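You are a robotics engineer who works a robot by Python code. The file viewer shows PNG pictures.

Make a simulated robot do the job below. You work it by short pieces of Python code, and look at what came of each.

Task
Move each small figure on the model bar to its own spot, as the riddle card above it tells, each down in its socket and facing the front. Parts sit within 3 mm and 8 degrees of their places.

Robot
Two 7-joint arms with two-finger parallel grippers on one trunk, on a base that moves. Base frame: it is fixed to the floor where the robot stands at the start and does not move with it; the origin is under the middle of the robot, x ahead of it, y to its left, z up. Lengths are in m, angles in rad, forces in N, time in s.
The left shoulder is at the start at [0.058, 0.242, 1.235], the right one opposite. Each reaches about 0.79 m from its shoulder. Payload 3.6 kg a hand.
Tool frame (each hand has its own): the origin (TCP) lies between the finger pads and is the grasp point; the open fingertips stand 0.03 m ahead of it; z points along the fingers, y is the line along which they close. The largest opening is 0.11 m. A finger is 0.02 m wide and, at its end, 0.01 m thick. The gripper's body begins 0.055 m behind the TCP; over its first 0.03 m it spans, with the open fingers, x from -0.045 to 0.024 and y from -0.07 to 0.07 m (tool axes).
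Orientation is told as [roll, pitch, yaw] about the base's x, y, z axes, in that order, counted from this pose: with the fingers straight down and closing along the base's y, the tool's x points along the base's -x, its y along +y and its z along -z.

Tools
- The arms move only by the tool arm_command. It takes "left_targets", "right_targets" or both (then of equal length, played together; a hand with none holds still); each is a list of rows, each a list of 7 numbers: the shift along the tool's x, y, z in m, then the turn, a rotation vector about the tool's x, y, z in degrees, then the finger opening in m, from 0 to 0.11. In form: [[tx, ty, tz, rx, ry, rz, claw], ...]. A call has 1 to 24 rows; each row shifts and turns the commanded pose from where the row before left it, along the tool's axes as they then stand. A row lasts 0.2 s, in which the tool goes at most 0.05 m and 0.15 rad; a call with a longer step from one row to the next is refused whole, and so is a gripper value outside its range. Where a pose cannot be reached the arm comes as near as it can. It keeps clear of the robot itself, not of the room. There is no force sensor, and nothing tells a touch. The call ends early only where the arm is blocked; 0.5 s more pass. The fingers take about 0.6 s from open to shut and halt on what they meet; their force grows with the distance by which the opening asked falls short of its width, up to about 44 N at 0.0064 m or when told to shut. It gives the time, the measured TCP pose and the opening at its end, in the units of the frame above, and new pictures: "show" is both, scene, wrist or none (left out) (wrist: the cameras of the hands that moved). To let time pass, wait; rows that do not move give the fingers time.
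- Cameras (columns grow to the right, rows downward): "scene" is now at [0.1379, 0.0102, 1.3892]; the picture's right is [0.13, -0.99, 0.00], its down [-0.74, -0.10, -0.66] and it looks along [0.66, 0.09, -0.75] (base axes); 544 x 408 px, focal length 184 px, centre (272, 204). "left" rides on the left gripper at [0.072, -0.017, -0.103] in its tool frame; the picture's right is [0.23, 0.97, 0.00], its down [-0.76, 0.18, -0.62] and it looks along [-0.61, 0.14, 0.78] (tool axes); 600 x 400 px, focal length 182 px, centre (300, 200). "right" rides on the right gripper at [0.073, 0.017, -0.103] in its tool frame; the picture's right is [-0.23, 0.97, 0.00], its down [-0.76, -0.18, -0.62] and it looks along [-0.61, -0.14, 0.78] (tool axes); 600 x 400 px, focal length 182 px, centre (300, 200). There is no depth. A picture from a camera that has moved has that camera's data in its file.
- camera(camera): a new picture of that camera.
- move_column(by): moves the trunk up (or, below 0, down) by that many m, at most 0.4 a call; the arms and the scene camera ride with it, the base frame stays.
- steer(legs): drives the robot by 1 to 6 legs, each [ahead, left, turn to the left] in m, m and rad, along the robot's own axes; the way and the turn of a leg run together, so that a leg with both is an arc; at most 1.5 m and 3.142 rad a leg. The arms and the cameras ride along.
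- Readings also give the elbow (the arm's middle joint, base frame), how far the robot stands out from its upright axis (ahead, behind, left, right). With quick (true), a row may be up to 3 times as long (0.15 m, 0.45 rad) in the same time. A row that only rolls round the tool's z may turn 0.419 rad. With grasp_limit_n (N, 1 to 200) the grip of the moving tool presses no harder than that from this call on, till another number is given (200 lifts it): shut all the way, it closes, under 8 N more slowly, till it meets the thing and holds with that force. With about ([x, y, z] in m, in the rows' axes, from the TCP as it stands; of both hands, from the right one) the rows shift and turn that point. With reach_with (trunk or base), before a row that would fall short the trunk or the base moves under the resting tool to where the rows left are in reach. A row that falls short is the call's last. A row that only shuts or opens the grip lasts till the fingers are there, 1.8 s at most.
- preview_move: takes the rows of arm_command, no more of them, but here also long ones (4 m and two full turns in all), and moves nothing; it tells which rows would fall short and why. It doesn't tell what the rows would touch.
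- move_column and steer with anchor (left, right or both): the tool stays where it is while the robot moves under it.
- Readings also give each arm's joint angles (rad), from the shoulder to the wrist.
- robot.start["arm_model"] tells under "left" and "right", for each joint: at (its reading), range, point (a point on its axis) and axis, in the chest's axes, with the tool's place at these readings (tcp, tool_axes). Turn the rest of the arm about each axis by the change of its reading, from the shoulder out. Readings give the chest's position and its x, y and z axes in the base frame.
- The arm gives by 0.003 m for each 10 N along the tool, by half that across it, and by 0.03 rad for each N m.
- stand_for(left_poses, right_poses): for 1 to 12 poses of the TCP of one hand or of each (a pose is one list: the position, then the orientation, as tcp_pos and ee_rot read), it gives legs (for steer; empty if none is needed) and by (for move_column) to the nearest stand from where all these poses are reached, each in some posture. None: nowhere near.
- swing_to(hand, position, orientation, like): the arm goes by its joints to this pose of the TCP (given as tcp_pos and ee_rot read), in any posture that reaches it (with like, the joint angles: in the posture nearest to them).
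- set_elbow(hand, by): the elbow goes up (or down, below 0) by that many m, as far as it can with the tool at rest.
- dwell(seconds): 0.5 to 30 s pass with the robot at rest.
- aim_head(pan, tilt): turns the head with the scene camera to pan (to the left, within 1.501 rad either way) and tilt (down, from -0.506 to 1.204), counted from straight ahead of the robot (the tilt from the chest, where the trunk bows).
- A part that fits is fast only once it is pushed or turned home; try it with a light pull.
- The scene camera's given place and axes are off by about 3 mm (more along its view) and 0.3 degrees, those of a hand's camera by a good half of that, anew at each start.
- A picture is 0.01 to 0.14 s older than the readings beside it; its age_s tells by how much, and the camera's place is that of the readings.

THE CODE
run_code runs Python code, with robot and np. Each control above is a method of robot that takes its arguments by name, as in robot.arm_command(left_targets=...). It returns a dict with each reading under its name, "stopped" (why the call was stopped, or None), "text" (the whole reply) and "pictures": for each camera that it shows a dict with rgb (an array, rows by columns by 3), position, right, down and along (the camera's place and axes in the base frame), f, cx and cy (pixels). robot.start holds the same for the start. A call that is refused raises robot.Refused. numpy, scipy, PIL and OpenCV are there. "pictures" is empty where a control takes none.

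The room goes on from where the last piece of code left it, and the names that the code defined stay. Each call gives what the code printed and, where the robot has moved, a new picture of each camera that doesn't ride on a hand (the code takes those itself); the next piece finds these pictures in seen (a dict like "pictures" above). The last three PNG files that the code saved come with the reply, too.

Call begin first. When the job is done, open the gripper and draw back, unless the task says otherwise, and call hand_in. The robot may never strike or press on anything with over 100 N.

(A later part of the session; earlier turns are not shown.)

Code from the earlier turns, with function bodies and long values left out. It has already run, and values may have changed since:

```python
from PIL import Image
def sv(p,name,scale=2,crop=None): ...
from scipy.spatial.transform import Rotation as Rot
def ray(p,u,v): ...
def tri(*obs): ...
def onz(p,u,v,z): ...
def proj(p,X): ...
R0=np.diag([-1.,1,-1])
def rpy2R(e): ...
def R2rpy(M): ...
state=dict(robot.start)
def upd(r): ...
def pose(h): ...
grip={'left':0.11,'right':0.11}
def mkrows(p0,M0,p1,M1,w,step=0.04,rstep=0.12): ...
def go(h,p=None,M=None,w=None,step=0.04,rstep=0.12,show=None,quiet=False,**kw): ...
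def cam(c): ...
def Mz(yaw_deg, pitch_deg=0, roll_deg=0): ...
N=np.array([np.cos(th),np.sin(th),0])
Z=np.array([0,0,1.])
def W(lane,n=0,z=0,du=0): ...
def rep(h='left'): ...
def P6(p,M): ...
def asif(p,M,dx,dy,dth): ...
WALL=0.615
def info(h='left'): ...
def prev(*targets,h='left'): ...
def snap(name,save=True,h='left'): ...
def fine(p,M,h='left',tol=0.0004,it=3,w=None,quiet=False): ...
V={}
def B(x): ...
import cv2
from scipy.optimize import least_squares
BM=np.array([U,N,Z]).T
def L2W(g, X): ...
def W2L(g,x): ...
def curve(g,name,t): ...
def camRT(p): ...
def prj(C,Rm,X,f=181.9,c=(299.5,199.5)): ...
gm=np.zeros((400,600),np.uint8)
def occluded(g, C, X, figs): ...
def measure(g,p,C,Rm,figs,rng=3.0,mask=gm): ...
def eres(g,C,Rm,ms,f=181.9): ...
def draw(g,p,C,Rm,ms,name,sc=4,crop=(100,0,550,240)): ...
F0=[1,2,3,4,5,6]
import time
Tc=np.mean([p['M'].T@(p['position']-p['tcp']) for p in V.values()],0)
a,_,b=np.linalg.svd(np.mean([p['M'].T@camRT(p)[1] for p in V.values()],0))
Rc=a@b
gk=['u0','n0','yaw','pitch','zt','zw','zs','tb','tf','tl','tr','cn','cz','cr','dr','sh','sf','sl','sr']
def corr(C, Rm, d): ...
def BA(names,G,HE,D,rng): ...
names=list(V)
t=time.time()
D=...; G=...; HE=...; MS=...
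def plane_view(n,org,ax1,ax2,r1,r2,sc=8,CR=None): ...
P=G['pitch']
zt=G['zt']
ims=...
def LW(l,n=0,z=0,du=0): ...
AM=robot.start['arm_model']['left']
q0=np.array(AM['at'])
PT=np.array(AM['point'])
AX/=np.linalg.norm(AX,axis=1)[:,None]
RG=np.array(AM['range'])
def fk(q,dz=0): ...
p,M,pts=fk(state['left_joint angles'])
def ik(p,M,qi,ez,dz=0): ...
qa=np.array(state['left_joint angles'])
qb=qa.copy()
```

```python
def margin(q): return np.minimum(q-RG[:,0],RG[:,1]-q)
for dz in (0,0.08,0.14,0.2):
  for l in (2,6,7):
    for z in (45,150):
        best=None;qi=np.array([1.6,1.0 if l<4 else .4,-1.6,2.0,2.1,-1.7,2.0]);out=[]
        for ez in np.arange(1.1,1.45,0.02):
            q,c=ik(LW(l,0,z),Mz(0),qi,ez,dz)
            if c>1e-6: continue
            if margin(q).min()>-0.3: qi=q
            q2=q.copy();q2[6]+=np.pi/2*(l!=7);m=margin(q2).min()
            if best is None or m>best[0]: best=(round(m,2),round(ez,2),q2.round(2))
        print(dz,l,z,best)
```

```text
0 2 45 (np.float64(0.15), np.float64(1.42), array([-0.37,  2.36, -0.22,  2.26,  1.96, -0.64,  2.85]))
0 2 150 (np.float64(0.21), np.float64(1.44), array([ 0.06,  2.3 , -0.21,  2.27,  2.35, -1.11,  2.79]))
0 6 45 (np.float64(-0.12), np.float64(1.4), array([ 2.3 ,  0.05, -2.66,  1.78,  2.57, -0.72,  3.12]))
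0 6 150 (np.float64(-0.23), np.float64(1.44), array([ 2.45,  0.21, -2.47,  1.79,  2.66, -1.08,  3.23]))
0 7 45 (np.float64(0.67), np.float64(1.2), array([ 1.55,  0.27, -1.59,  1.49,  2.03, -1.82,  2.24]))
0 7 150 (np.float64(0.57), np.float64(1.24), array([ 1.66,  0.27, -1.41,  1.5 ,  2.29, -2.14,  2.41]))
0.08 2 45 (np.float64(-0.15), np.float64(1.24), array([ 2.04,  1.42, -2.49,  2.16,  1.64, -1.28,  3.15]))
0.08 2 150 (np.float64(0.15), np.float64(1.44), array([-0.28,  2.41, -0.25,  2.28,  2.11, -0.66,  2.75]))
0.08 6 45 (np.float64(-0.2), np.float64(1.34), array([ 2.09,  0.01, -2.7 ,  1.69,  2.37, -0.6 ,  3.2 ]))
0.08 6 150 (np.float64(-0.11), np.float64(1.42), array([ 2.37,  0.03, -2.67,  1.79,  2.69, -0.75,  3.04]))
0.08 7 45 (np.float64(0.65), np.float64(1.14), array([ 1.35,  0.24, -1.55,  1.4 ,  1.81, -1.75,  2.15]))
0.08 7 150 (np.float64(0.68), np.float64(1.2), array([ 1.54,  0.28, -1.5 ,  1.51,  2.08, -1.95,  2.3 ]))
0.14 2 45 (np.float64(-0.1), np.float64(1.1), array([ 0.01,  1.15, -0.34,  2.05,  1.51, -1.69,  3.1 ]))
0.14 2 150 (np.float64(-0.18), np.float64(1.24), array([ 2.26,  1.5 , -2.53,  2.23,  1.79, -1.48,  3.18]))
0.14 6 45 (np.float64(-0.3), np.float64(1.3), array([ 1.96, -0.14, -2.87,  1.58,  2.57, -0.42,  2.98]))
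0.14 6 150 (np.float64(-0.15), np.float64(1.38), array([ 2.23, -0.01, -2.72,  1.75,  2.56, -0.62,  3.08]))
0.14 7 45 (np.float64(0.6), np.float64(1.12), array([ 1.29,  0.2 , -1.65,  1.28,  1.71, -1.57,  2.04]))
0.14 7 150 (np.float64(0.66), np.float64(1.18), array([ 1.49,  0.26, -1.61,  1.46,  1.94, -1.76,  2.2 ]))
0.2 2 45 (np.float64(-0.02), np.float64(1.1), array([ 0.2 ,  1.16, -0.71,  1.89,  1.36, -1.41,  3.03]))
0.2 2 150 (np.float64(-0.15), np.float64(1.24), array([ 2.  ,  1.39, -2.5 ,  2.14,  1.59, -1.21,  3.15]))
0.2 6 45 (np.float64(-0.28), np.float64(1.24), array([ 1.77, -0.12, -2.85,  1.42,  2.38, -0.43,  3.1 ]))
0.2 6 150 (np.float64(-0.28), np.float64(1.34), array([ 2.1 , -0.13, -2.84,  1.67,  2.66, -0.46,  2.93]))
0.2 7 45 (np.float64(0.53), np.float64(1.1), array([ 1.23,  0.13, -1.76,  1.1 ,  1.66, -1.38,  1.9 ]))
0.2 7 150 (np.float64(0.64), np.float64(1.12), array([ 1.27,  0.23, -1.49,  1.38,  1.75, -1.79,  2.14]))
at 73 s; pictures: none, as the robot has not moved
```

```python
th=np.radians(7.0)+G['yaw']/1000
figs={1:'owl',2:'cat',3:'pig',4:'frog',5:'rabbit',6:'duck'}
Tc2,Rc2=corr(Tc,Rc,HE)
def mkmask(w,held):
    m=np.zeros((400,600),np.uint8)
    cv2.fillPoly(m,[(np.array([(0,800),(30,740),(205,480),(245,410),(320,400),(875,485),(945,585),(1070,800)])/2).astype(np.int32)],1)
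    def hull(X):
        uv,_=prj(Tc2,Rc2,np.array(X));cv2.fillConvexPoly(m,cv2.convexHull(uv.astype(np.int32)),1)
    for s in(-1,1):
        hull([(x,s*(w/2+y),z) for x in(-.014,.014) for y,z in((-.003,.034),(.014,.034),(.024,0.0),(.028,-.055),(-.003,-.055))])
    if held: hull([(.026*np.cos(a),.026*np.sin(a),z) for a in np.arange(0,6.28,.4) for z in(-.05,.052)]+[(.018*np.cos(a),.018*np.sin(a),.066) for a in np.arange(0,6.28,.4)])
    return m
held=None
def Mloc(M):
    # returns yaw (deg, rel. to bar) and tilt of the tool z axis (deg, toward u, n)
    Q=Mz(0)@R0.T;A=Q.T@M@R0.T
    return np.degrees(np.array([np.arctan2(A[1,0]-A[0,1],A[0,0]+A[1,1]),A[1,2],-A[0,2]]))
def loc(name='last',save=False,verbose=True):
    p=snap(name,save);fl=[l for l in figs];p['figs']=fl;p['mask']=mkmask(state['left_width'],held)
    C1,R1=corr(*camRT(p),HE);C2,R2=p['tcp']+p['M']@Tc2,p['M']@Rc2
    C0=(C1+C2)/2;Rp=R1@Rot.from_rotvec(Rot.from_matrix(R1.T@R2).as_rotvec()/2).as_matrix();d=np.zeros(6)
    for rng in(2.5,1.5):
        ms=measure(G,p,*corr(C0,Rp,d),fl,rng,p['mask'])
        def fun(d):
            e=eres(G,*corr(C0,Rp,d),ms)/0.3
            return np.r_[0.7*np.sign(e)*np.sqrt(2*np.log1p(e*e/2)),d/np.array([.6]*3+[1.2]*3)]
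        d=least_squares(fun,d).x
    C,Rm=corr(C0,Rp,d);p['CR']=(C,Rm);p['ms']=ms;M=Rm@Rc2.T;t=C-M@Tc2;p['vt']=t;p['vM']=M
    if verbose:
        x=W2L(G,t);l=int(round(x[0]/G['pitch']))+1
        print('loc lane %d du %.2f n %.2f z %.2f'%(l,x[0]-(l-1)*G['pitch'],x[1],x[2]-G['zt']),'yaw,tilt',Mloc(M).round(2),'| vs reading',(BM.T@(t-p['tcp'])*1000).round(1),'pts',sum(len(m[1]) for m in ms),'res %.2f'%np.median(abs(eres(G,C,Rm,ms))),'w',state['left_width'])
    return t,M
cmd={}
def sync():
    cmd['p'],cmd['M']=loc(verbose=False)
def mv(p=None,M=None,w=None,step=0.02,rstep=0.1,hold=0,**kw):
    # dead-reckoned move from the tracked commanded pose
    p=cmd['p'] if p is None else np.array(p);M=cmd['M'] if M is None else M
    if w is not None: grip['left']=w
    rows=mkrows(cmd['p'],cmd['M'],p,M,grip['left'],step,rstep)+[[0,0,0,0,0,0,grip['left']]]*hold
    while rows:
        r=upd(robot.arm_command(left_targets=rows[:24],**kw));rows=rows[24:]
        if r.get('stopped'): print(r['text']);raise RuntimeError('stopped')
    cmd['p'],cmd['M']=p,M
    return r
sync();loc()
print(prev((LW(3,0,160),Mz(0)),(LW(1,0,160),Mz(0)),(LW(1,0,45),Mz(0))))
upd(robot.set_elbow(hand='left',by=-0.06));info();sync();loc()
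mv(LW(3,0,160),Mz(0),0.062);loc();info()
mv(LW(1,0,160));loc();info()
mv(LW(1,0,120));loc()
mv();loc()
mv(LW(1,1,120));loc()
mv(LW(1,1,120,1));loc()
mv(LW(1,0,120));loc()
```

```text
loc lane 6 du -1.33 n -28.90 z 165.91 yaw,tilt [ 0.13  0.33 -0.26] | vs reading [-0.7  0.7  0.1] pts 222 res 0.09 w 0.1102
every row is in reach
   joints [1.965, 0.513, -1.724, 1.878, 2.368, -1.789, 2.335] elbow-wall 0.104 elbow [0.4987, 0.1343, 1.3185]
loc lane 6 du -0.41 n -28.38 z 165.44 yaw,tilt [ 0.23  0.25 -0.14] | vs reading [ 1.2 -0.2 -0. ] pts 222 res 0.08 w 0.1102
loc lane 3 du 0.42 n -0.22 z 162.08 yaw,tilt [ 0.16  0.03 -0.13] | vs reading [ 0.3 -0.1 -1.2] pts 256 res 0.07 w 0.0617
   joints [2.019, 1.302, -1.749, 2.25, 2.403, -2.002, 2.049] elbow-wall 0.186 elbow [0.3903, 0.3447, 1.2707]
loc lane 1 du 0.49 n 1.09 z 161.98 yaw,tilt [ 0.18 -0.06 -0.16] | vs reading [ 0.7 -0.5 -0.1] pts 180 res 0.09 w 0.0617
   joints [2.007, 1.777, -1.632, 2.204, 2.515, -2.299, 1.726] elbow-wall 0.301 elbow [0.2668, 0.4043, 1.2205]
loc lane 1 du 0.32 n -0.43 z 121.05 yaw,tilt [-0.3  -0.18 -0.34] | vs reading [ 0.3 -0.8 -0.7] pts 169 res 0.09 w 0.0617
loc lane 1 du 0.17 n -0.39 z 121.21 yaw,tilt [-0.27 -0.15 -0.3 ] | vs reading [ 0.3 -0.9 -0.7] pts 169 res 0.08 w 0.0617
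loc lane 1 du 0.33 n 0.75 z 120.99 yaw,tilt [-0.23 -0.15 -0.2 ] | vs reading [-0.2 -0.4 -0.6] pts 167 res 0.09 w 0.0617
loc lane 1 du 1.29 n 0.00 z 121.49 yaw,tilt [-0.25 -0.15 -0.23] | vs reading [ 0.9 -1.6  0.2] pts 171 res 0.09 w 0.0617
loc lane 1 du 0.35 n -0.44 z 121.17 yaw,tilt [-0.24 -0.17 -0.26] | vs reading [ 0.7 -0.3 -0.3] pts 170 res 0.07 w 0.0617
at 82 s; pictures: scene
```

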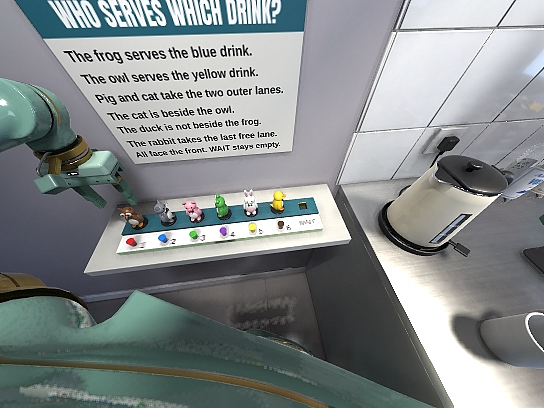

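```python
def servo(p,M,tol=0.0004,it=3,verbose=True):
    for i in range(it+1):
        t,Mv=loc(verbose=False)
        if i==it or (np.linalg.norm(t-p)<tol and Rot.from_matrix(Mv.T@M).magnitude()<0.005): break
        cmd['p'],cmd['M']=t,Mv;mv(p,M)
    if verbose:
        print('servo',i,'err u,n,z',(BM.T@(t-p)*1000).round(2),'yaw,tilt',Mloc(Mv).round(2),'pts',sum(len(m[1]) for m in V['last']['ms']))
    cmd['p'],cmd['M']=np.array(p),M
    return t,Mv
def zoom(name,fn=None,crop=(200,70,400,250),sc=5):
    Image.fromarray(V[name]['rgb']).crop(crop).rotate(180).resize(((crop[2]-crop[0])*sc,(crop[3]-crop[1])*sc),Image.BICUBIC).save((fn or name)+'.png')
servo(LW(1,0,120),Mz(0))
mv(LW(1,0,70),step=0.015);servo(LW(1,0,70),Mz(0))
mv(LW(1,0,45),step=0.01);servo(LW(1,0,45),Mz(0));loc('g0');zoom('g0');info()
r=upd(robot.aim_head(pan=0.75,tilt=0.9));sv(r['pictures']['scene'],'sc.png',4,(120,100,400,300))
```

```text
servo 3 err u,n,z [ 0.35 -0.01  0.38] yaw,tilt [-0.25 -0.15 -0.24] pts 168
servo 3 err u,n,z [-0.43  0.58 -1.04] yaw,tilt [ 0.04  0.1  -0.23] pts 138
servo 3 err u,n,z [-0.18  0.34  0.21] yaw,tilt [ 0.03 -0.17 -0.  ] pts 124
loc lane 1 du -0.18 n 0.34 z 45.21 yaw,tilt [ 0.03 -0.17 -0.  ] | vs reading [ 0.  -0.5  0.3] pts 124 res 0.15 w 0.0617
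   joints [1.939, 1.808, -1.984, 2.213, 1.981, -1.787, 1.419] elbow-wall 0.311 elbow [0.2556, 0.4088, 1.2097]
at 90 s; pictures: scene, g0.png, sc.png
```

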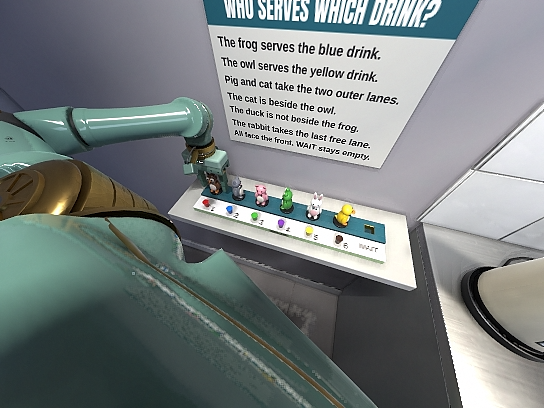

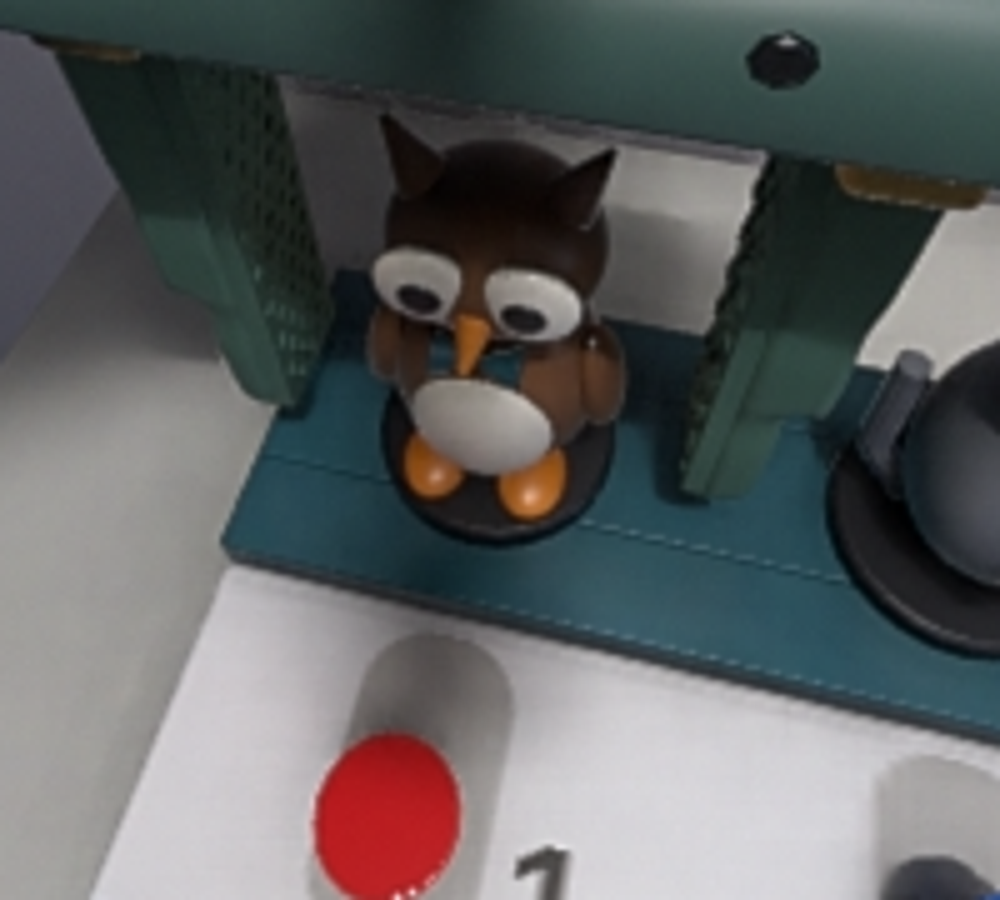

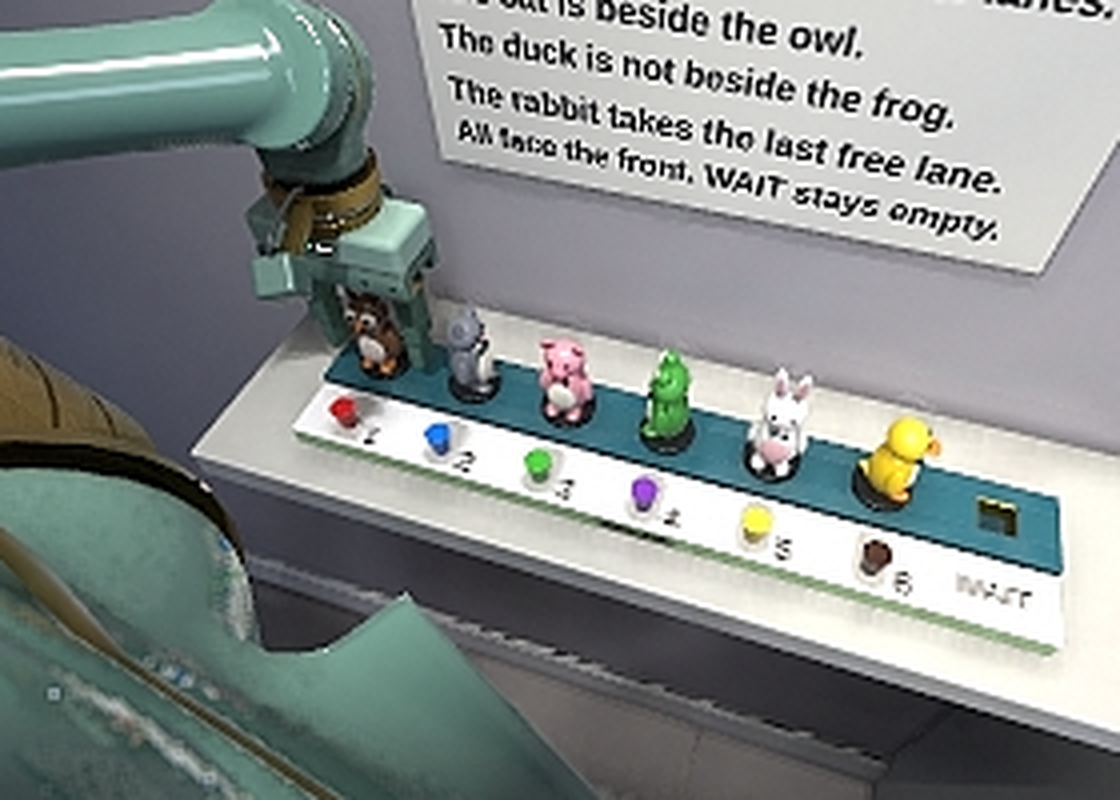

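```python
r=mv(w=0.0,grasp_limit_n=15);print(state['left_width']);upd(robot.dwell(seconds=0.5))
loc('g1');zoom('g1')
```

```text
0.0395
loc lane 1 du 0.17 n 0.00 z 45.60 yaw,tilt [-0.02 -0.17  0.  ] | vs reading [0.2 0.2 0.2] pts 125 res 0.16 w 0.0395
at 93 s; pictures: scene, g1.png
```

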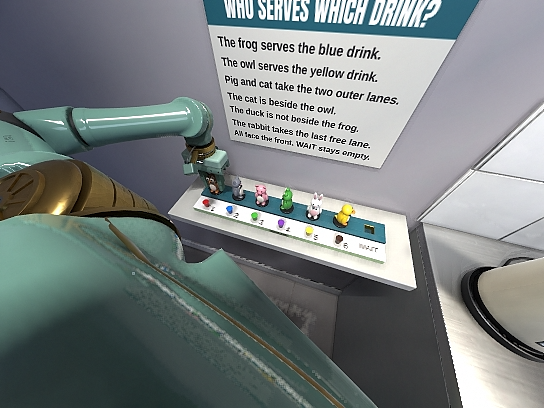

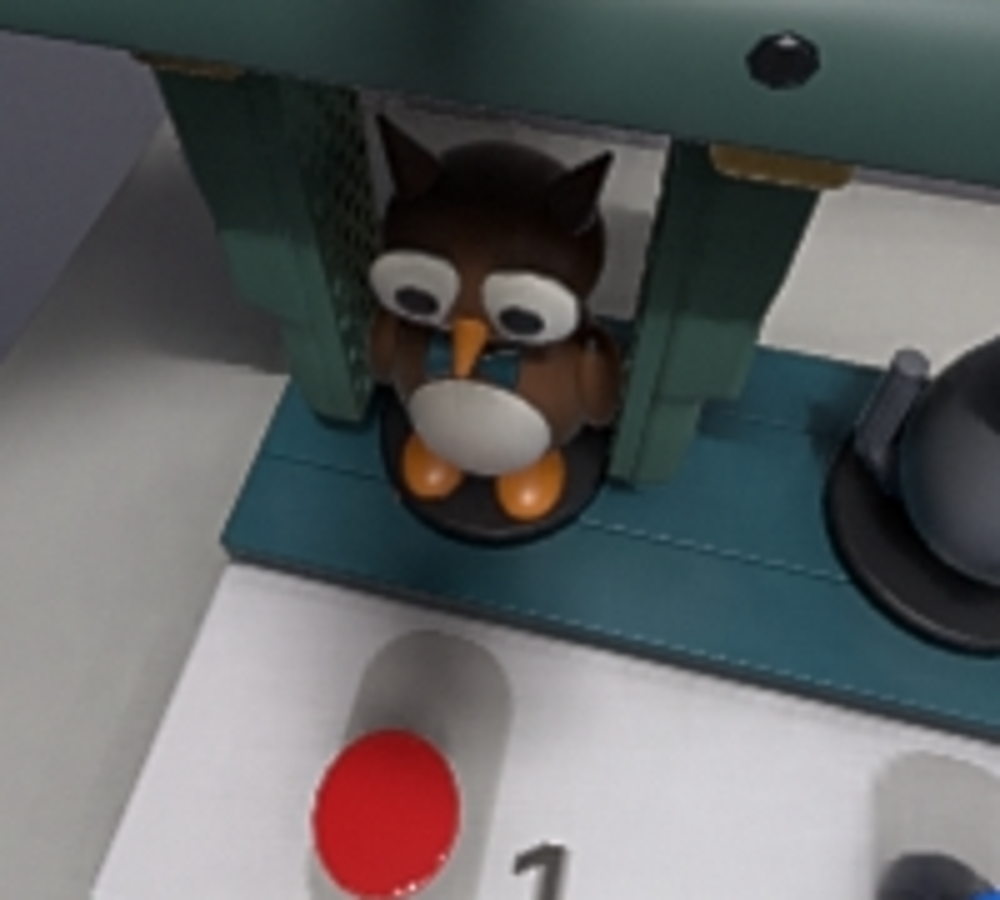

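```python
mv(w=0.0,grasp_limit_n=25);held=figs.pop(1);loc('g2')
mv(LW(1,0,51),step=0.003);loc('g3')
mv(LW(1,0,75),step=0.006);loc('g4');zoom('g4')
def pair(names,fn,crop=(240,110,360,240),sc=5):
    Image.fromarray(np.hstack([np.array(Image.fromarray(V[n]['rgb']).crop(crop).rotate(180).resize(((crop[2]-crop[0])*sc,(crop[3]-crop[1])*sc),Image.BICUBIC)) for n in names])).save(fn)
pair(['g2','g3','g4'],'pair.png')
r=upd(robot.aim_head(pan=0.9,tilt=0.9));sv(r['pictures']['scene'],'sc.png',6,(180,120,360,260))
```

```text
loc lane 1 du 0.22 n 0.10 z 45.60 yaw,tilt [ 0.   -0.17 -0.02] | vs reading [0.1 0.1 0.2] pts 115 res 0.13 w 0.0389
loc lane 1 du -0.39 n 0.50 z 50.73 yaw,tilt [ 0.03 -0.15 -0.03] | vs reading [-0.1  0.6 -0. ] pts 117 res 0.14 w 0.0393
loc lane 1 du -0.73 n 0.36 z 75.93 yaw,tilt [ 0.   -0.2  -0.06] | vs reading [ 1.1 -0.5 -1.3] pts 130 res 0.11 w 0.0393
at 97 s; pictures: scene, g4.png, pair.png, sc.png
```

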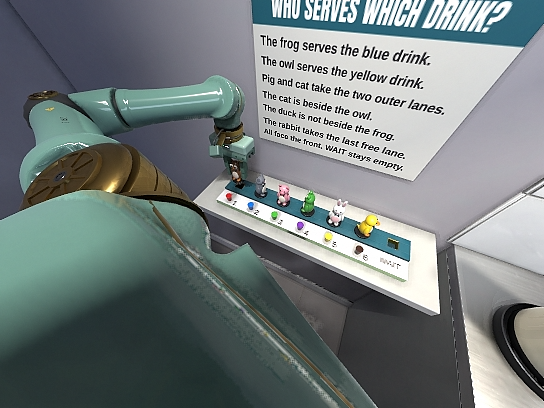

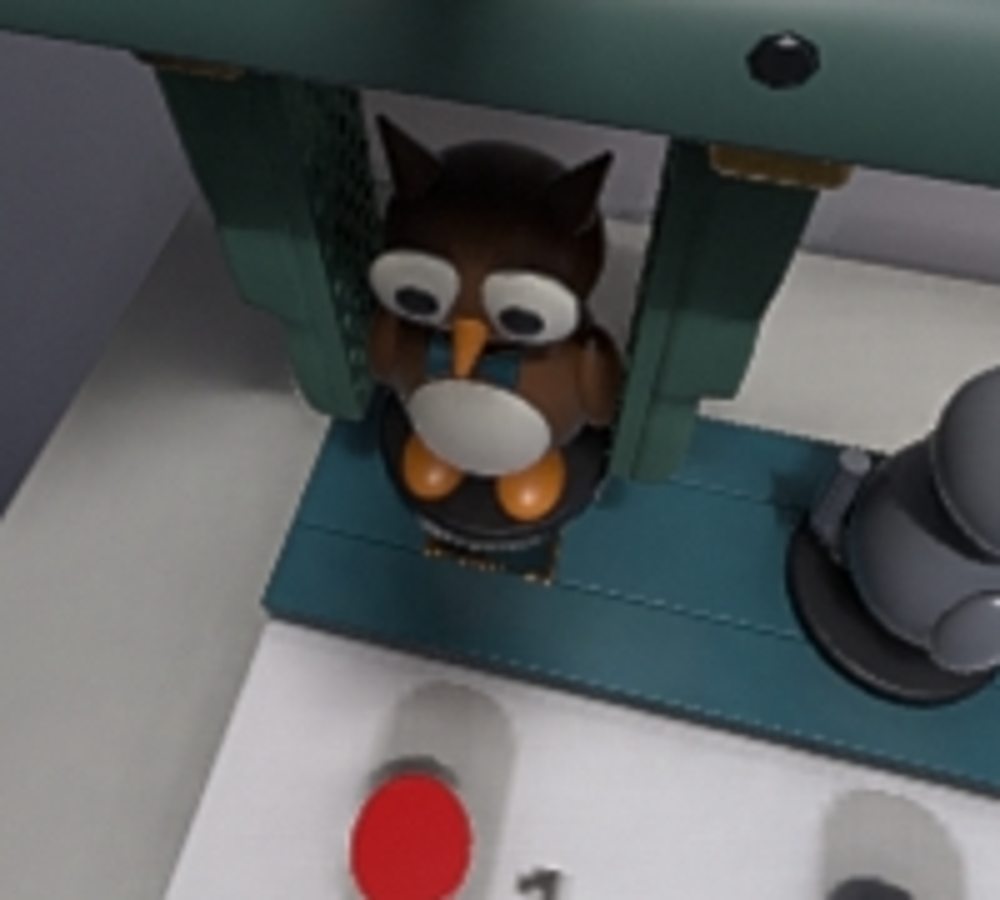

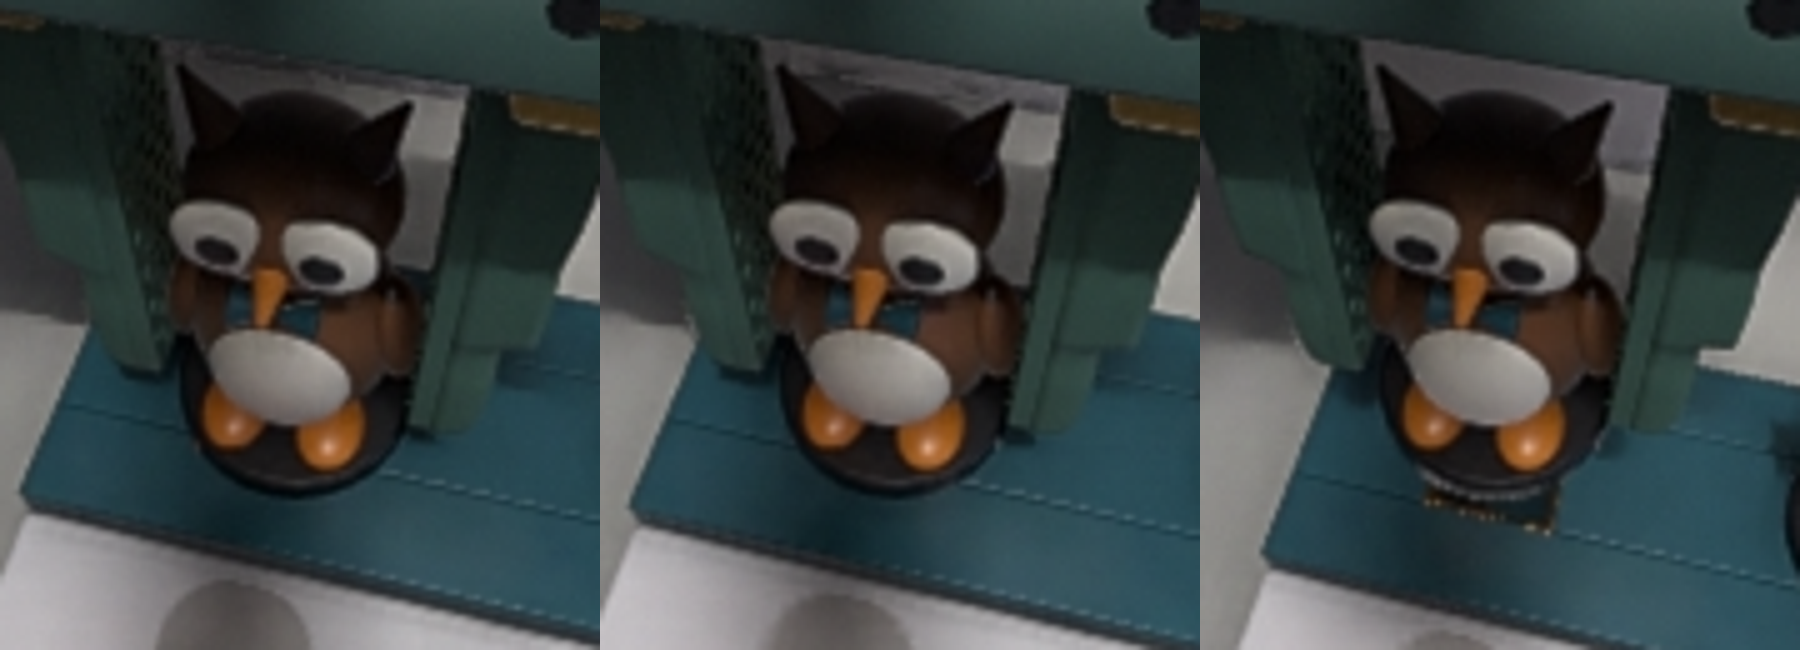

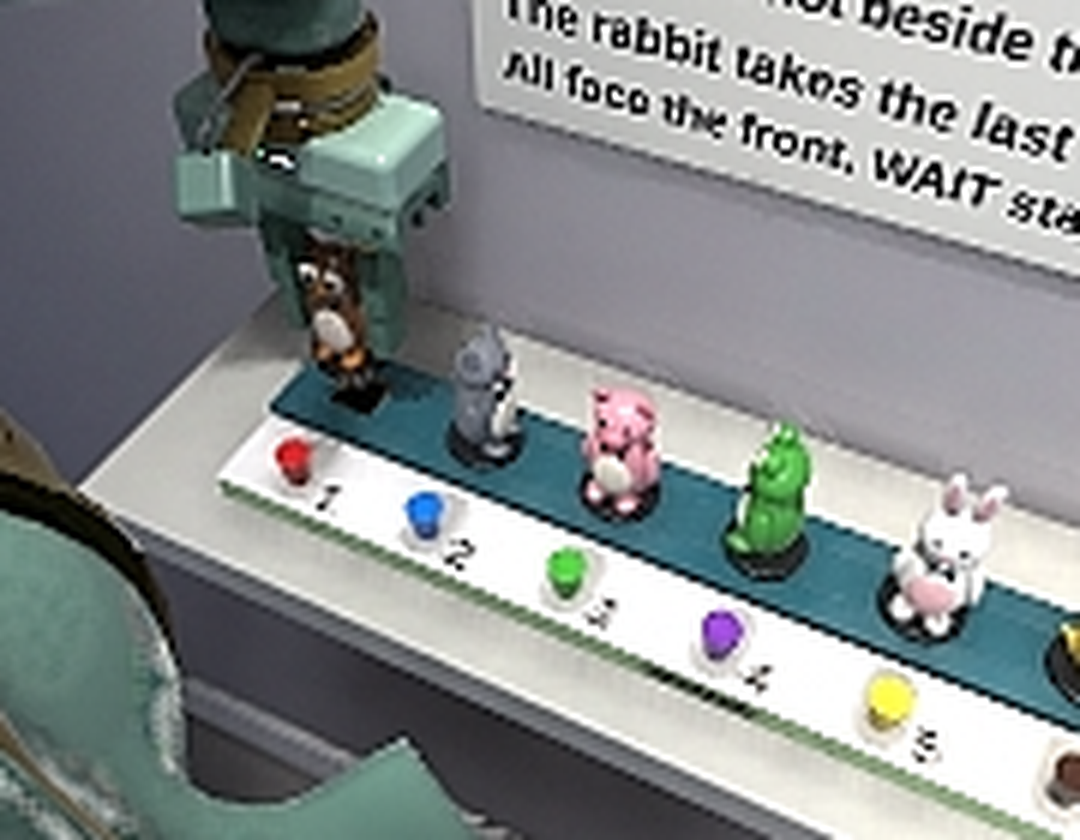

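```python
mv(LW(1,0,175),step=0.02)
print(prev((LW(7,0,175),Mz(0)),(LW(7,0,45),Mz(0))))
mv(LW(4,0,175),step=0.02);info()
r=upd(robot.aim_head(pan=0.6,tilt=0.75));S2=r['pictures']['scene'];c=proj(S2,LW(4,0,150)).astype(int);sv(S2,'sc.png',8,(c[0]-50,c[1]-50,c[0]+50,c[1]+50))
mv(LW(7,0,175),step=0.02);info()
mv(LW(7,0,100),step=0.02);servo(LW(7,0,100),Mz(0),it=1)
mv(LW(7,0,68),step=0.008);servo(LW(7,0,68),Mz(0));loc('p0');info();pair(['g2','p0'],'pair.png')
r=upd(robot.aim_head(pan=0.0,tilt=0.9));S2=r['pictures']['scene'];c=proj(S2,LW(7,0,30)).astype(int);sv(S2,'sc2.png',8,(c[0]-50,c[1]-50,c[0]+50,c[1]+50))
```

```text
every row is in reach
   joints [1.861, 1.031, -1.546, 2.149, 2.445, -2.058, 2.26] elbow-wall 0.135 elbow [0.4491, 0.282, 1.2774]
   joints [1.822, 0.272, -1.571, 1.492, 2.367, -1.984, 2.316] elbow-wall 0.105 elbow [0.5062, 0.0599, 1.2905]
servo 1 err u,n,z [0.26 0.89 0.94] yaw,tilt [-0.01  0.04  0.01] pts 156
servo 3 err u,n,z [-0.04  0.31 -0.05] yaw,tilt [-0.02  0.01 -0.01] pts 147
loc lane 7 du -0.04 n 0.31 z 67.95 yaw,tilt [-0.01  0.01 -0.01] | vs reading [0.1 1.  0.1] pts 147 res 0.10 w 0.0393
   joints [1.634, 0.278, -1.616, 1.517, 2.107, -1.829, 2.257] elbow-wall 0.097 elbow [0.5147, 0.0599, 1.2197]
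at 112 s; pictures: scene, sc.png, pair.png, sc2.png
```

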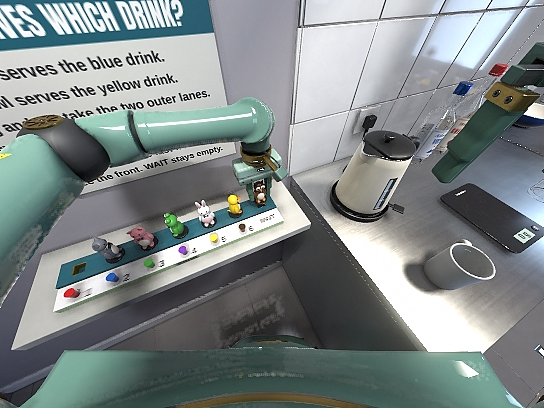

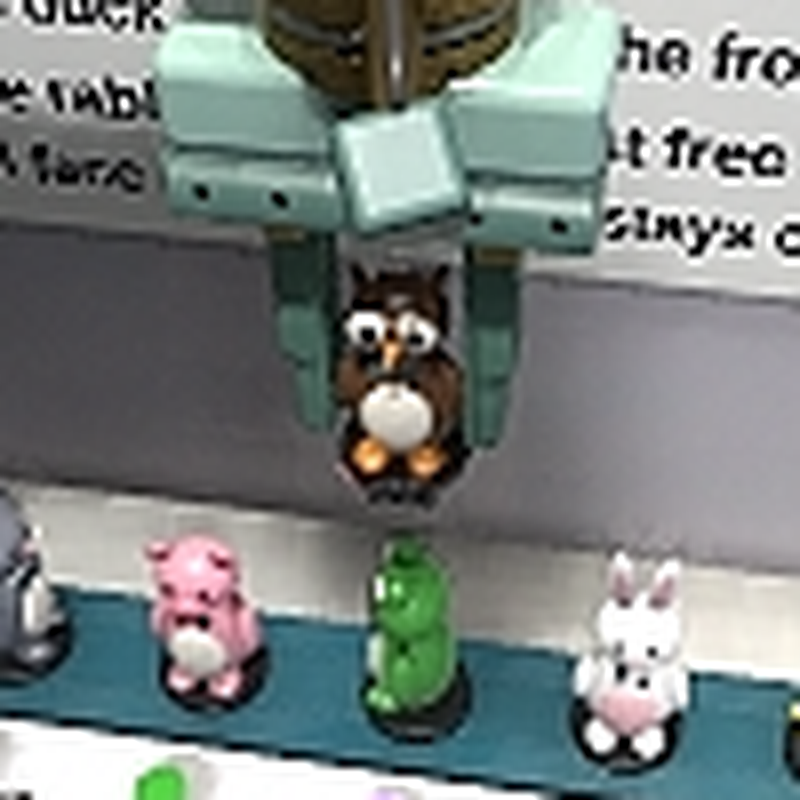

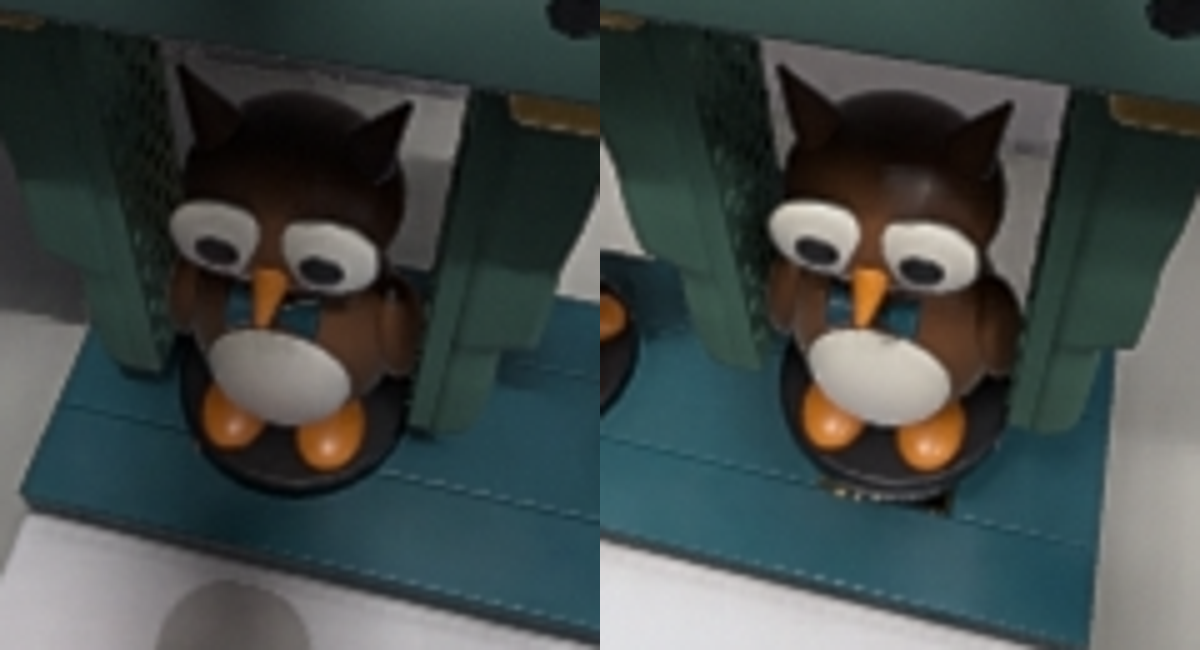

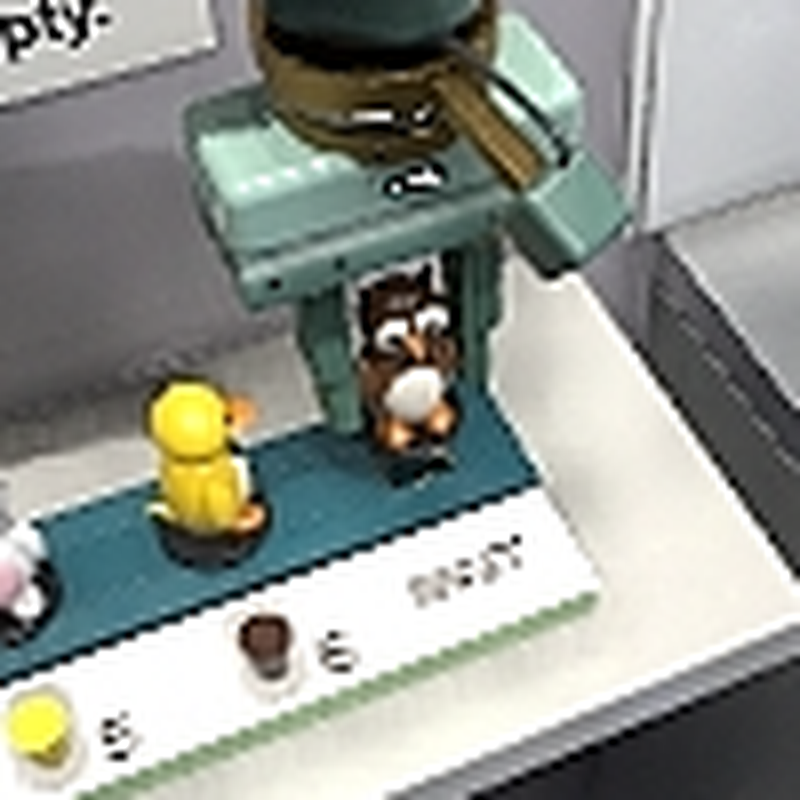

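```python
def slip(a,b):
    # shift (px) of the held figure between two hand pictures: head patch and feet patch
    out=[]
    for (x0,y0,x1,y1) in ((290,175,322,205),(288,146,322,175)):
        A=cv2.cvtColor(V[a]['rgb'],cv2.COLOR_RGB2GRAY).astype('f4');Bq=cv2.cvtColor(V[b]['rgb'],cv2.COLOR_RGB2GRAY).astype('f4')
        A=cv2.resize(A[y0:y1,x0:x1],None,fx=4,fy=4,interpolation=cv2.INTER_CUBIC);Bq=cv2.resize(Bq[y0-6:y1+6,x0-6:x1+6],None,fx=4,fy=4,interpolation=cv2.INTER_CUBIC)
        _,s,_,l=cv2.minMaxLoc(cv2.matchTemplate(Bq,A,cv2.TM_CCOEFF_NORMED));out.append((l[0]/4-6,l[1]/4-6,round(s,2)))
    return out
def insert(l,M,zg,ref,du=0,dn=0):
    for z in (zg+15,zg+10,zg+5,zg+0.5):
        mv(LW(l,dn,z,du),M,step=0.003);t,_=loc('ins');s=slip(ref,'ins');print('   aim',z,'slip',s)
        if W2L(G,t)[2]-G['zt']>z+1.8 or max(abs(v) for q in s for v in q[:2])>1.5:
            print('resistance');return False
    return True
print(slip('g2','p0'))
ok=insert(7,Mz(0),45.6,'g2');pair(['g2','ins'],'pair.png')
```

```text
[(0.0, 0.0, 0.96), (0.25, 0.0, 0.97)]
loc lane 7 du 0.47 n 0.38 z 59.83 yaw,tilt [-0.01 -0.01 -0.02] | vs reading [ 0.1 -0.1 -0.1] pts 146 res 0.09 w 0.0393
   aim 60.6 slip [(0.0, 0.0, 0.97), (0.25, 0.0, 0.97)]
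loc lane 7 du 0.56 n 0.38 z 55.96 yaw,tilt [ 0.01  0.04 -0.04] | vs reading [-0.9 -1.2  0.6] pts 140 res 0.09 w 0.0393
   aim 55.6 slip [(0.0, 0.0, 0.97), (0.25, 0.0, 0.97)]
loc lane 7 du -0.07 n 0.21 z 50.65 yaw,tilt [-0.02 -0.02 -0.02] | vs reading [-0.6  0.1  0.2] pts 137 res 0.11 w 0.0393
   aim 50.6 slip [(0.0, 0.0, 0.97), (0.25, 0.0, 0.97)]
loc lane 7 du 0.14 n 0.24 z 46.53 yaw,tilt [-0.03 -0.02  0.07] | vs reading [-0.3  0.5  0.2] pts 134 res 0.11 w 0.0393
   aim 46.1 slip [(0.0, 0.0, 0.97), (0.25, 0.0, 0.97)]
at 115 s; pictures: scene, pair.png
```

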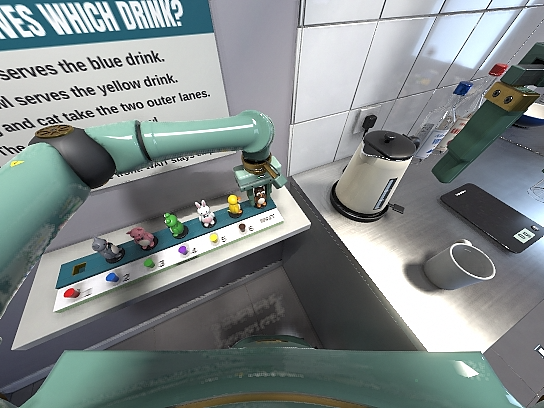

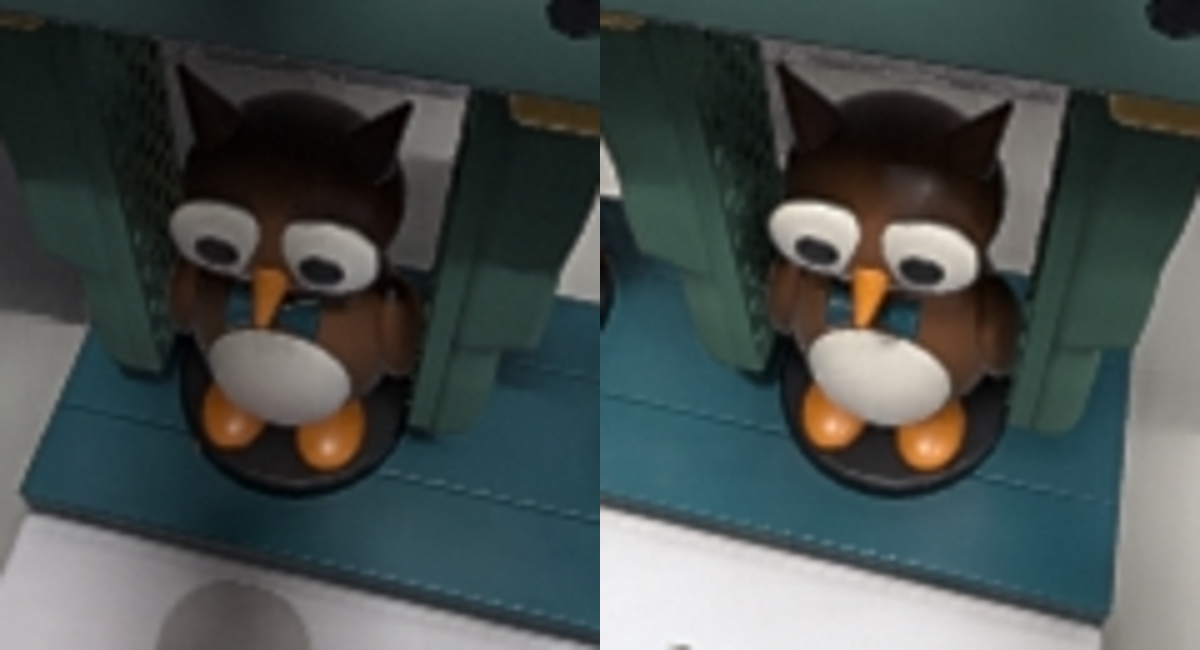

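```python
def release(l,M,zg,du=0,dn=0):
    global held
    mv(LW(l,dn,zg-1.2,du),M,step=0.002);loc('seat')
    mv(w=0.046);mv(w=0.062);figs[l]=held;held=None;loc('rel');print('shift on release',slip('seat','rel'))
    mv(LW(l,0,zg+25),step=0.01);mv(LW(l,0,150),step=0.025)
def pick(l,M,zg):
    mv(LW(l,0,150),M,0.062,step=0.025);info()
    mv(LW(l,0,125),step=0.02);servo(LW(l,0,125),M,it=1)
    mv(LW(l,0,zg+15),step=0.015);servo(LW(l,0,zg+15),M,it=1)
    mv(LW(l,0,zg),step=0.008);servo(LW(l,0,zg),M,it=2);loc('g0');info()
def close(l):
    global held
    mv(w=0.0,grasp_limit_n=15);upd(robot.dwell(seconds=0.5));mv(w=0.0,grasp_limit_n=25);held=figs.pop(l);t,_=loc('g2');print('shift on grip',slip('g0','g2'))
    return W2L(G,t)[2]-G['zt']
def lift(l,zg):
    mv(LW(l,0,zg+6),step=0.003);mv(LW(l,0,zg+30),step=0.006);loc('g4');print('slip',slip('g2','g4'))
release(7,Mz(0),45.6)
pick(3,Mz(0),45);zg=close(3);pair(['rel','g0','g2'],'pair.png')
r=upd(robot.aim_head(pan=0.45,tilt=0.9))
```

```text
loc lane 7 du 0.13 n 0.17 z 45.69 yaw,tilt [-0.03  0.02  0.05] | vs reading [0.1 0.4 0.4] pts 133 res 0.11 w 0.0393
loc lane 7 du 0.34 n -0.09 z 44.51 yaw,tilt [-0.01 -0.05 -0.09] | vs reading [ 0.9  0.3 -0.1] pts 144 res 0.09 w 0.0619
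shift on release [(0.25, 1.75, 0.99), (0.0, 1.25, 0.99)]
   joints [1.833, 1.307, -1.56, 2.26, 2.395, -2.053, 2.087] elbow-wall 0.181 elbow [0.3949, 0.3455, 1.2508]
servo 1 err u,n,z [-0.55 -0.09 -0.31] yaw,tilt [ 0.02 -0.13 -0.02] pts 264
servo 1 err u,n,z [-0.54  0.13  0.37] yaw,tilt [ 0.01 -0.13 -0.01] pts 227
servo 2 err u,n,z [ 0.18 -0.67  0.04] yaw,tilt [-0.06 -0.24 -0.01] pts 215
loc lane 3 du 0.18 n -0.67 z 45.04 yaw,tilt [-0.06 -0.24 -0.01] | vs reading [ 0.9 -0.6 -0.3] pts 216 res 0.13 w 0.0619
   joints [1.543, 1.307, -1.625, 2.257, 1.967, -1.751, 1.937] elbow-wall 0.18 elbow [0.3956, 0.3448, 1.2164]
loc lane 3 du -0.28 n -0.92 z 45.30 yaw,tilt [-0.07 -0.14  0.05] | vs reading [ 0.9 -0.6 -0.4] pts 207 res 0.15 w 0.0388
shift on grip [(0.0, 0.25, 0.97), (0.25, 0.25, 0.99)]
at 132 s; pictures: scene, pair.png
```

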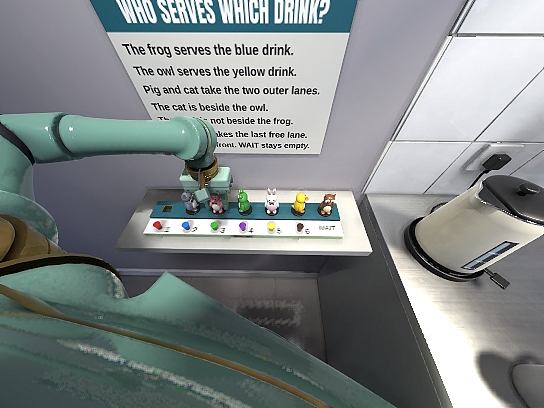

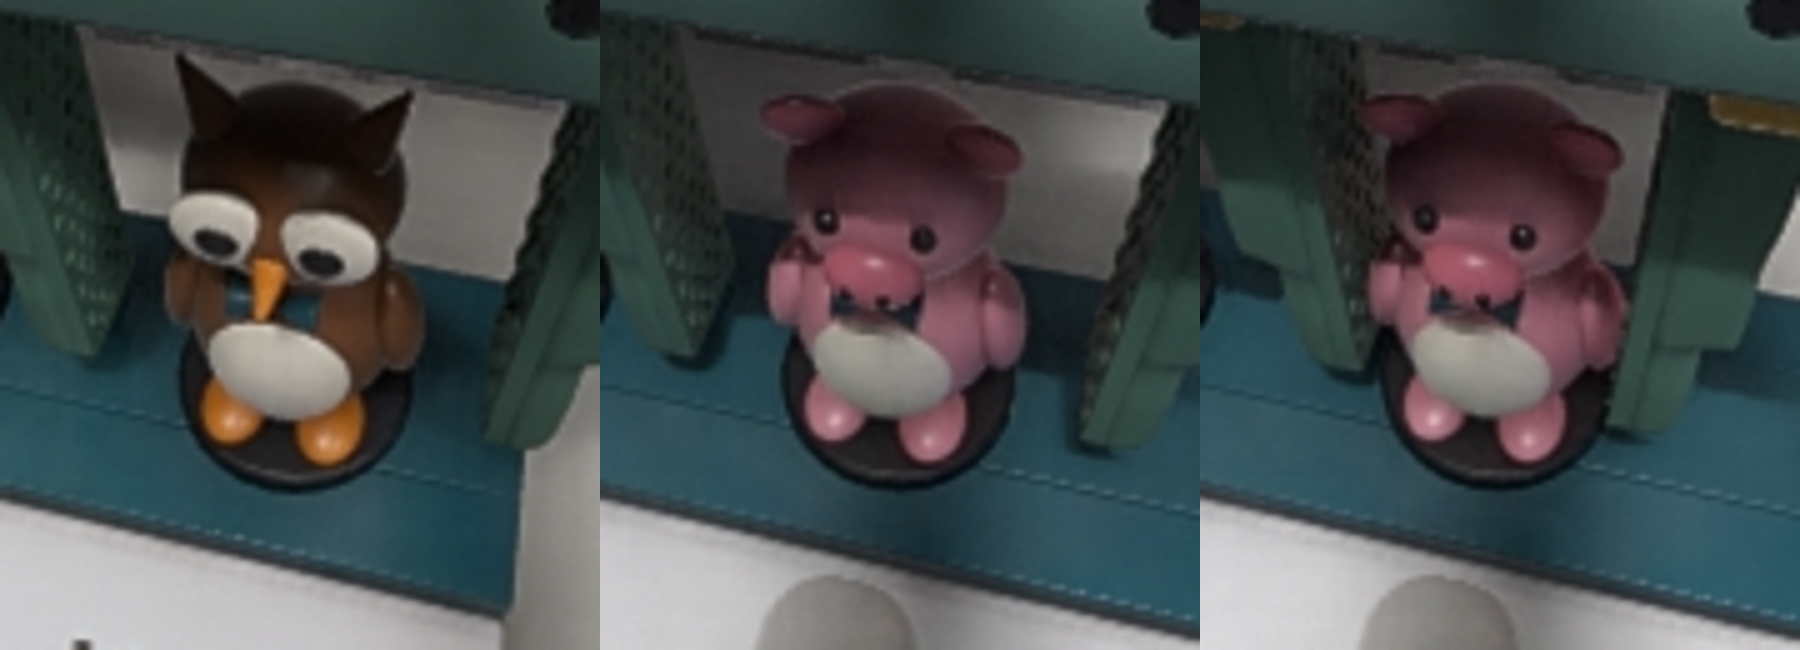

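```python
def carry(l0,l,M,zg,du=0,dn=0):
    mv(LW(l0,0,175),step=0.02)
    mv(LW(l,dn,175,du),M,step=0.02,rstep=0.08);info()
    mv(LW(l,dn,zg+50,du),step=0.02);servo(LW(l,dn,zg+50,du),M,it=1)
    mv(LW(l,dn,zg+22,du),step=0.008);servo(LW(l,dn,zg+22,du),M);loc('p0');info();s=slip('g2','p0');print('slip',s)
    return max(abs(v) for q in s for v in q[:2])<=1.0
lift(3,zg)
ok=carry(3,1,Mz(0),zg,-0.2,-0.9)
if ok: ok=insert(1,Mz(0),zg,'g2',-0.2,-0.9)
print(ok);pair(['g2','p0','ins'],'pair.png')
```

```text
loc lane 3 du -0.11 n -0.83 z 75.57 yaw,tilt [-0.05 -0.14 -0.03] | vs reading [ 0.8 -0.7  0. ] pts 234 res 0.12 w 0.0388
slip [(0.0, 0.0, 0.99), (0.0, 0.0, 0.99)]
   joints [1.852, 1.784, -1.45, 2.208, 2.562, -2.306, 1.723] elbow-wall 0.309 elbow [0.2584, 0.4087, 1.233]
servo 1 err u,n,z [0.57 0.17 1.26] yaw,tilt [-0.06 -0.15  0.02] pts 164
servo 3 err u,n,z [-0.4   0.37  0.23] yaw,tilt [ 0.02 -0.14 -0.05] pts 152
loc lane 1 du -0.60 n -0.53 z 67.53 yaw,tilt [ 0.02 -0.14 -0.05] | vs reading [ 1.3 -0.6  0.1] pts 152 res 0.13 w 0.0388
   joints [1.806, 1.812, -1.775, 2.231, 2.082, -1.848, 1.447] elbow-wall 0.311 elbow [0.2559, 0.4096, 1.2189]
slip [(0.0, 0.0, 0.86), (-0.25, -0.25, 0.94)]
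loc lane 1 du -0.27 n -0.45 z 60.53 yaw,tilt [-0.01 -0.13 -0.07] | vs reading [1.4 0.2 0.4] pts 150 res 0.15 w 0.0388
   aim 60.30337049048103 slip [(0.0, 0.0, 0.86), (-0.25, -0.25, 0.94)]
loc lane 1 du -0.10 n -0.52 z 54.83 yaw,tilt [ 0.01 -0.17 -0.11] | vs reading [ 0.2 -0.5 -0.1] pts 144 res 0.14 w 0.0388
   aim 55.30337049048103 slip [(0.0, 0.0, 0.87), (-0.25, -0.25, 0.94)]
loc lane 1 du -0.64 n 0.06 z 49.22 yaw,tilt [-0.05  0.04 -0.14] | vs reading [ 0.3 -1.1  0.3] pts 139 res 0.15 w 0.0388
   aim 50.30337049048103 slip [(0.0, 0.0, 0.85), (-0.25, 0.0, 0.94)]
loc lane 1 du -0.45 n -0.09 z 45.18 yaw,tilt [ 0.01 -0.14 -0.1 ] | vs reading [-0.1  0.5 -0.9] pts 135 res 0.17 w 0.0388
   aim 45.80337049048103 slip [(0.0, 0.0, 0.86), (-0.25, 0.0, 0.95)]
True
at 145 s; pictures: scene, pair.png
```

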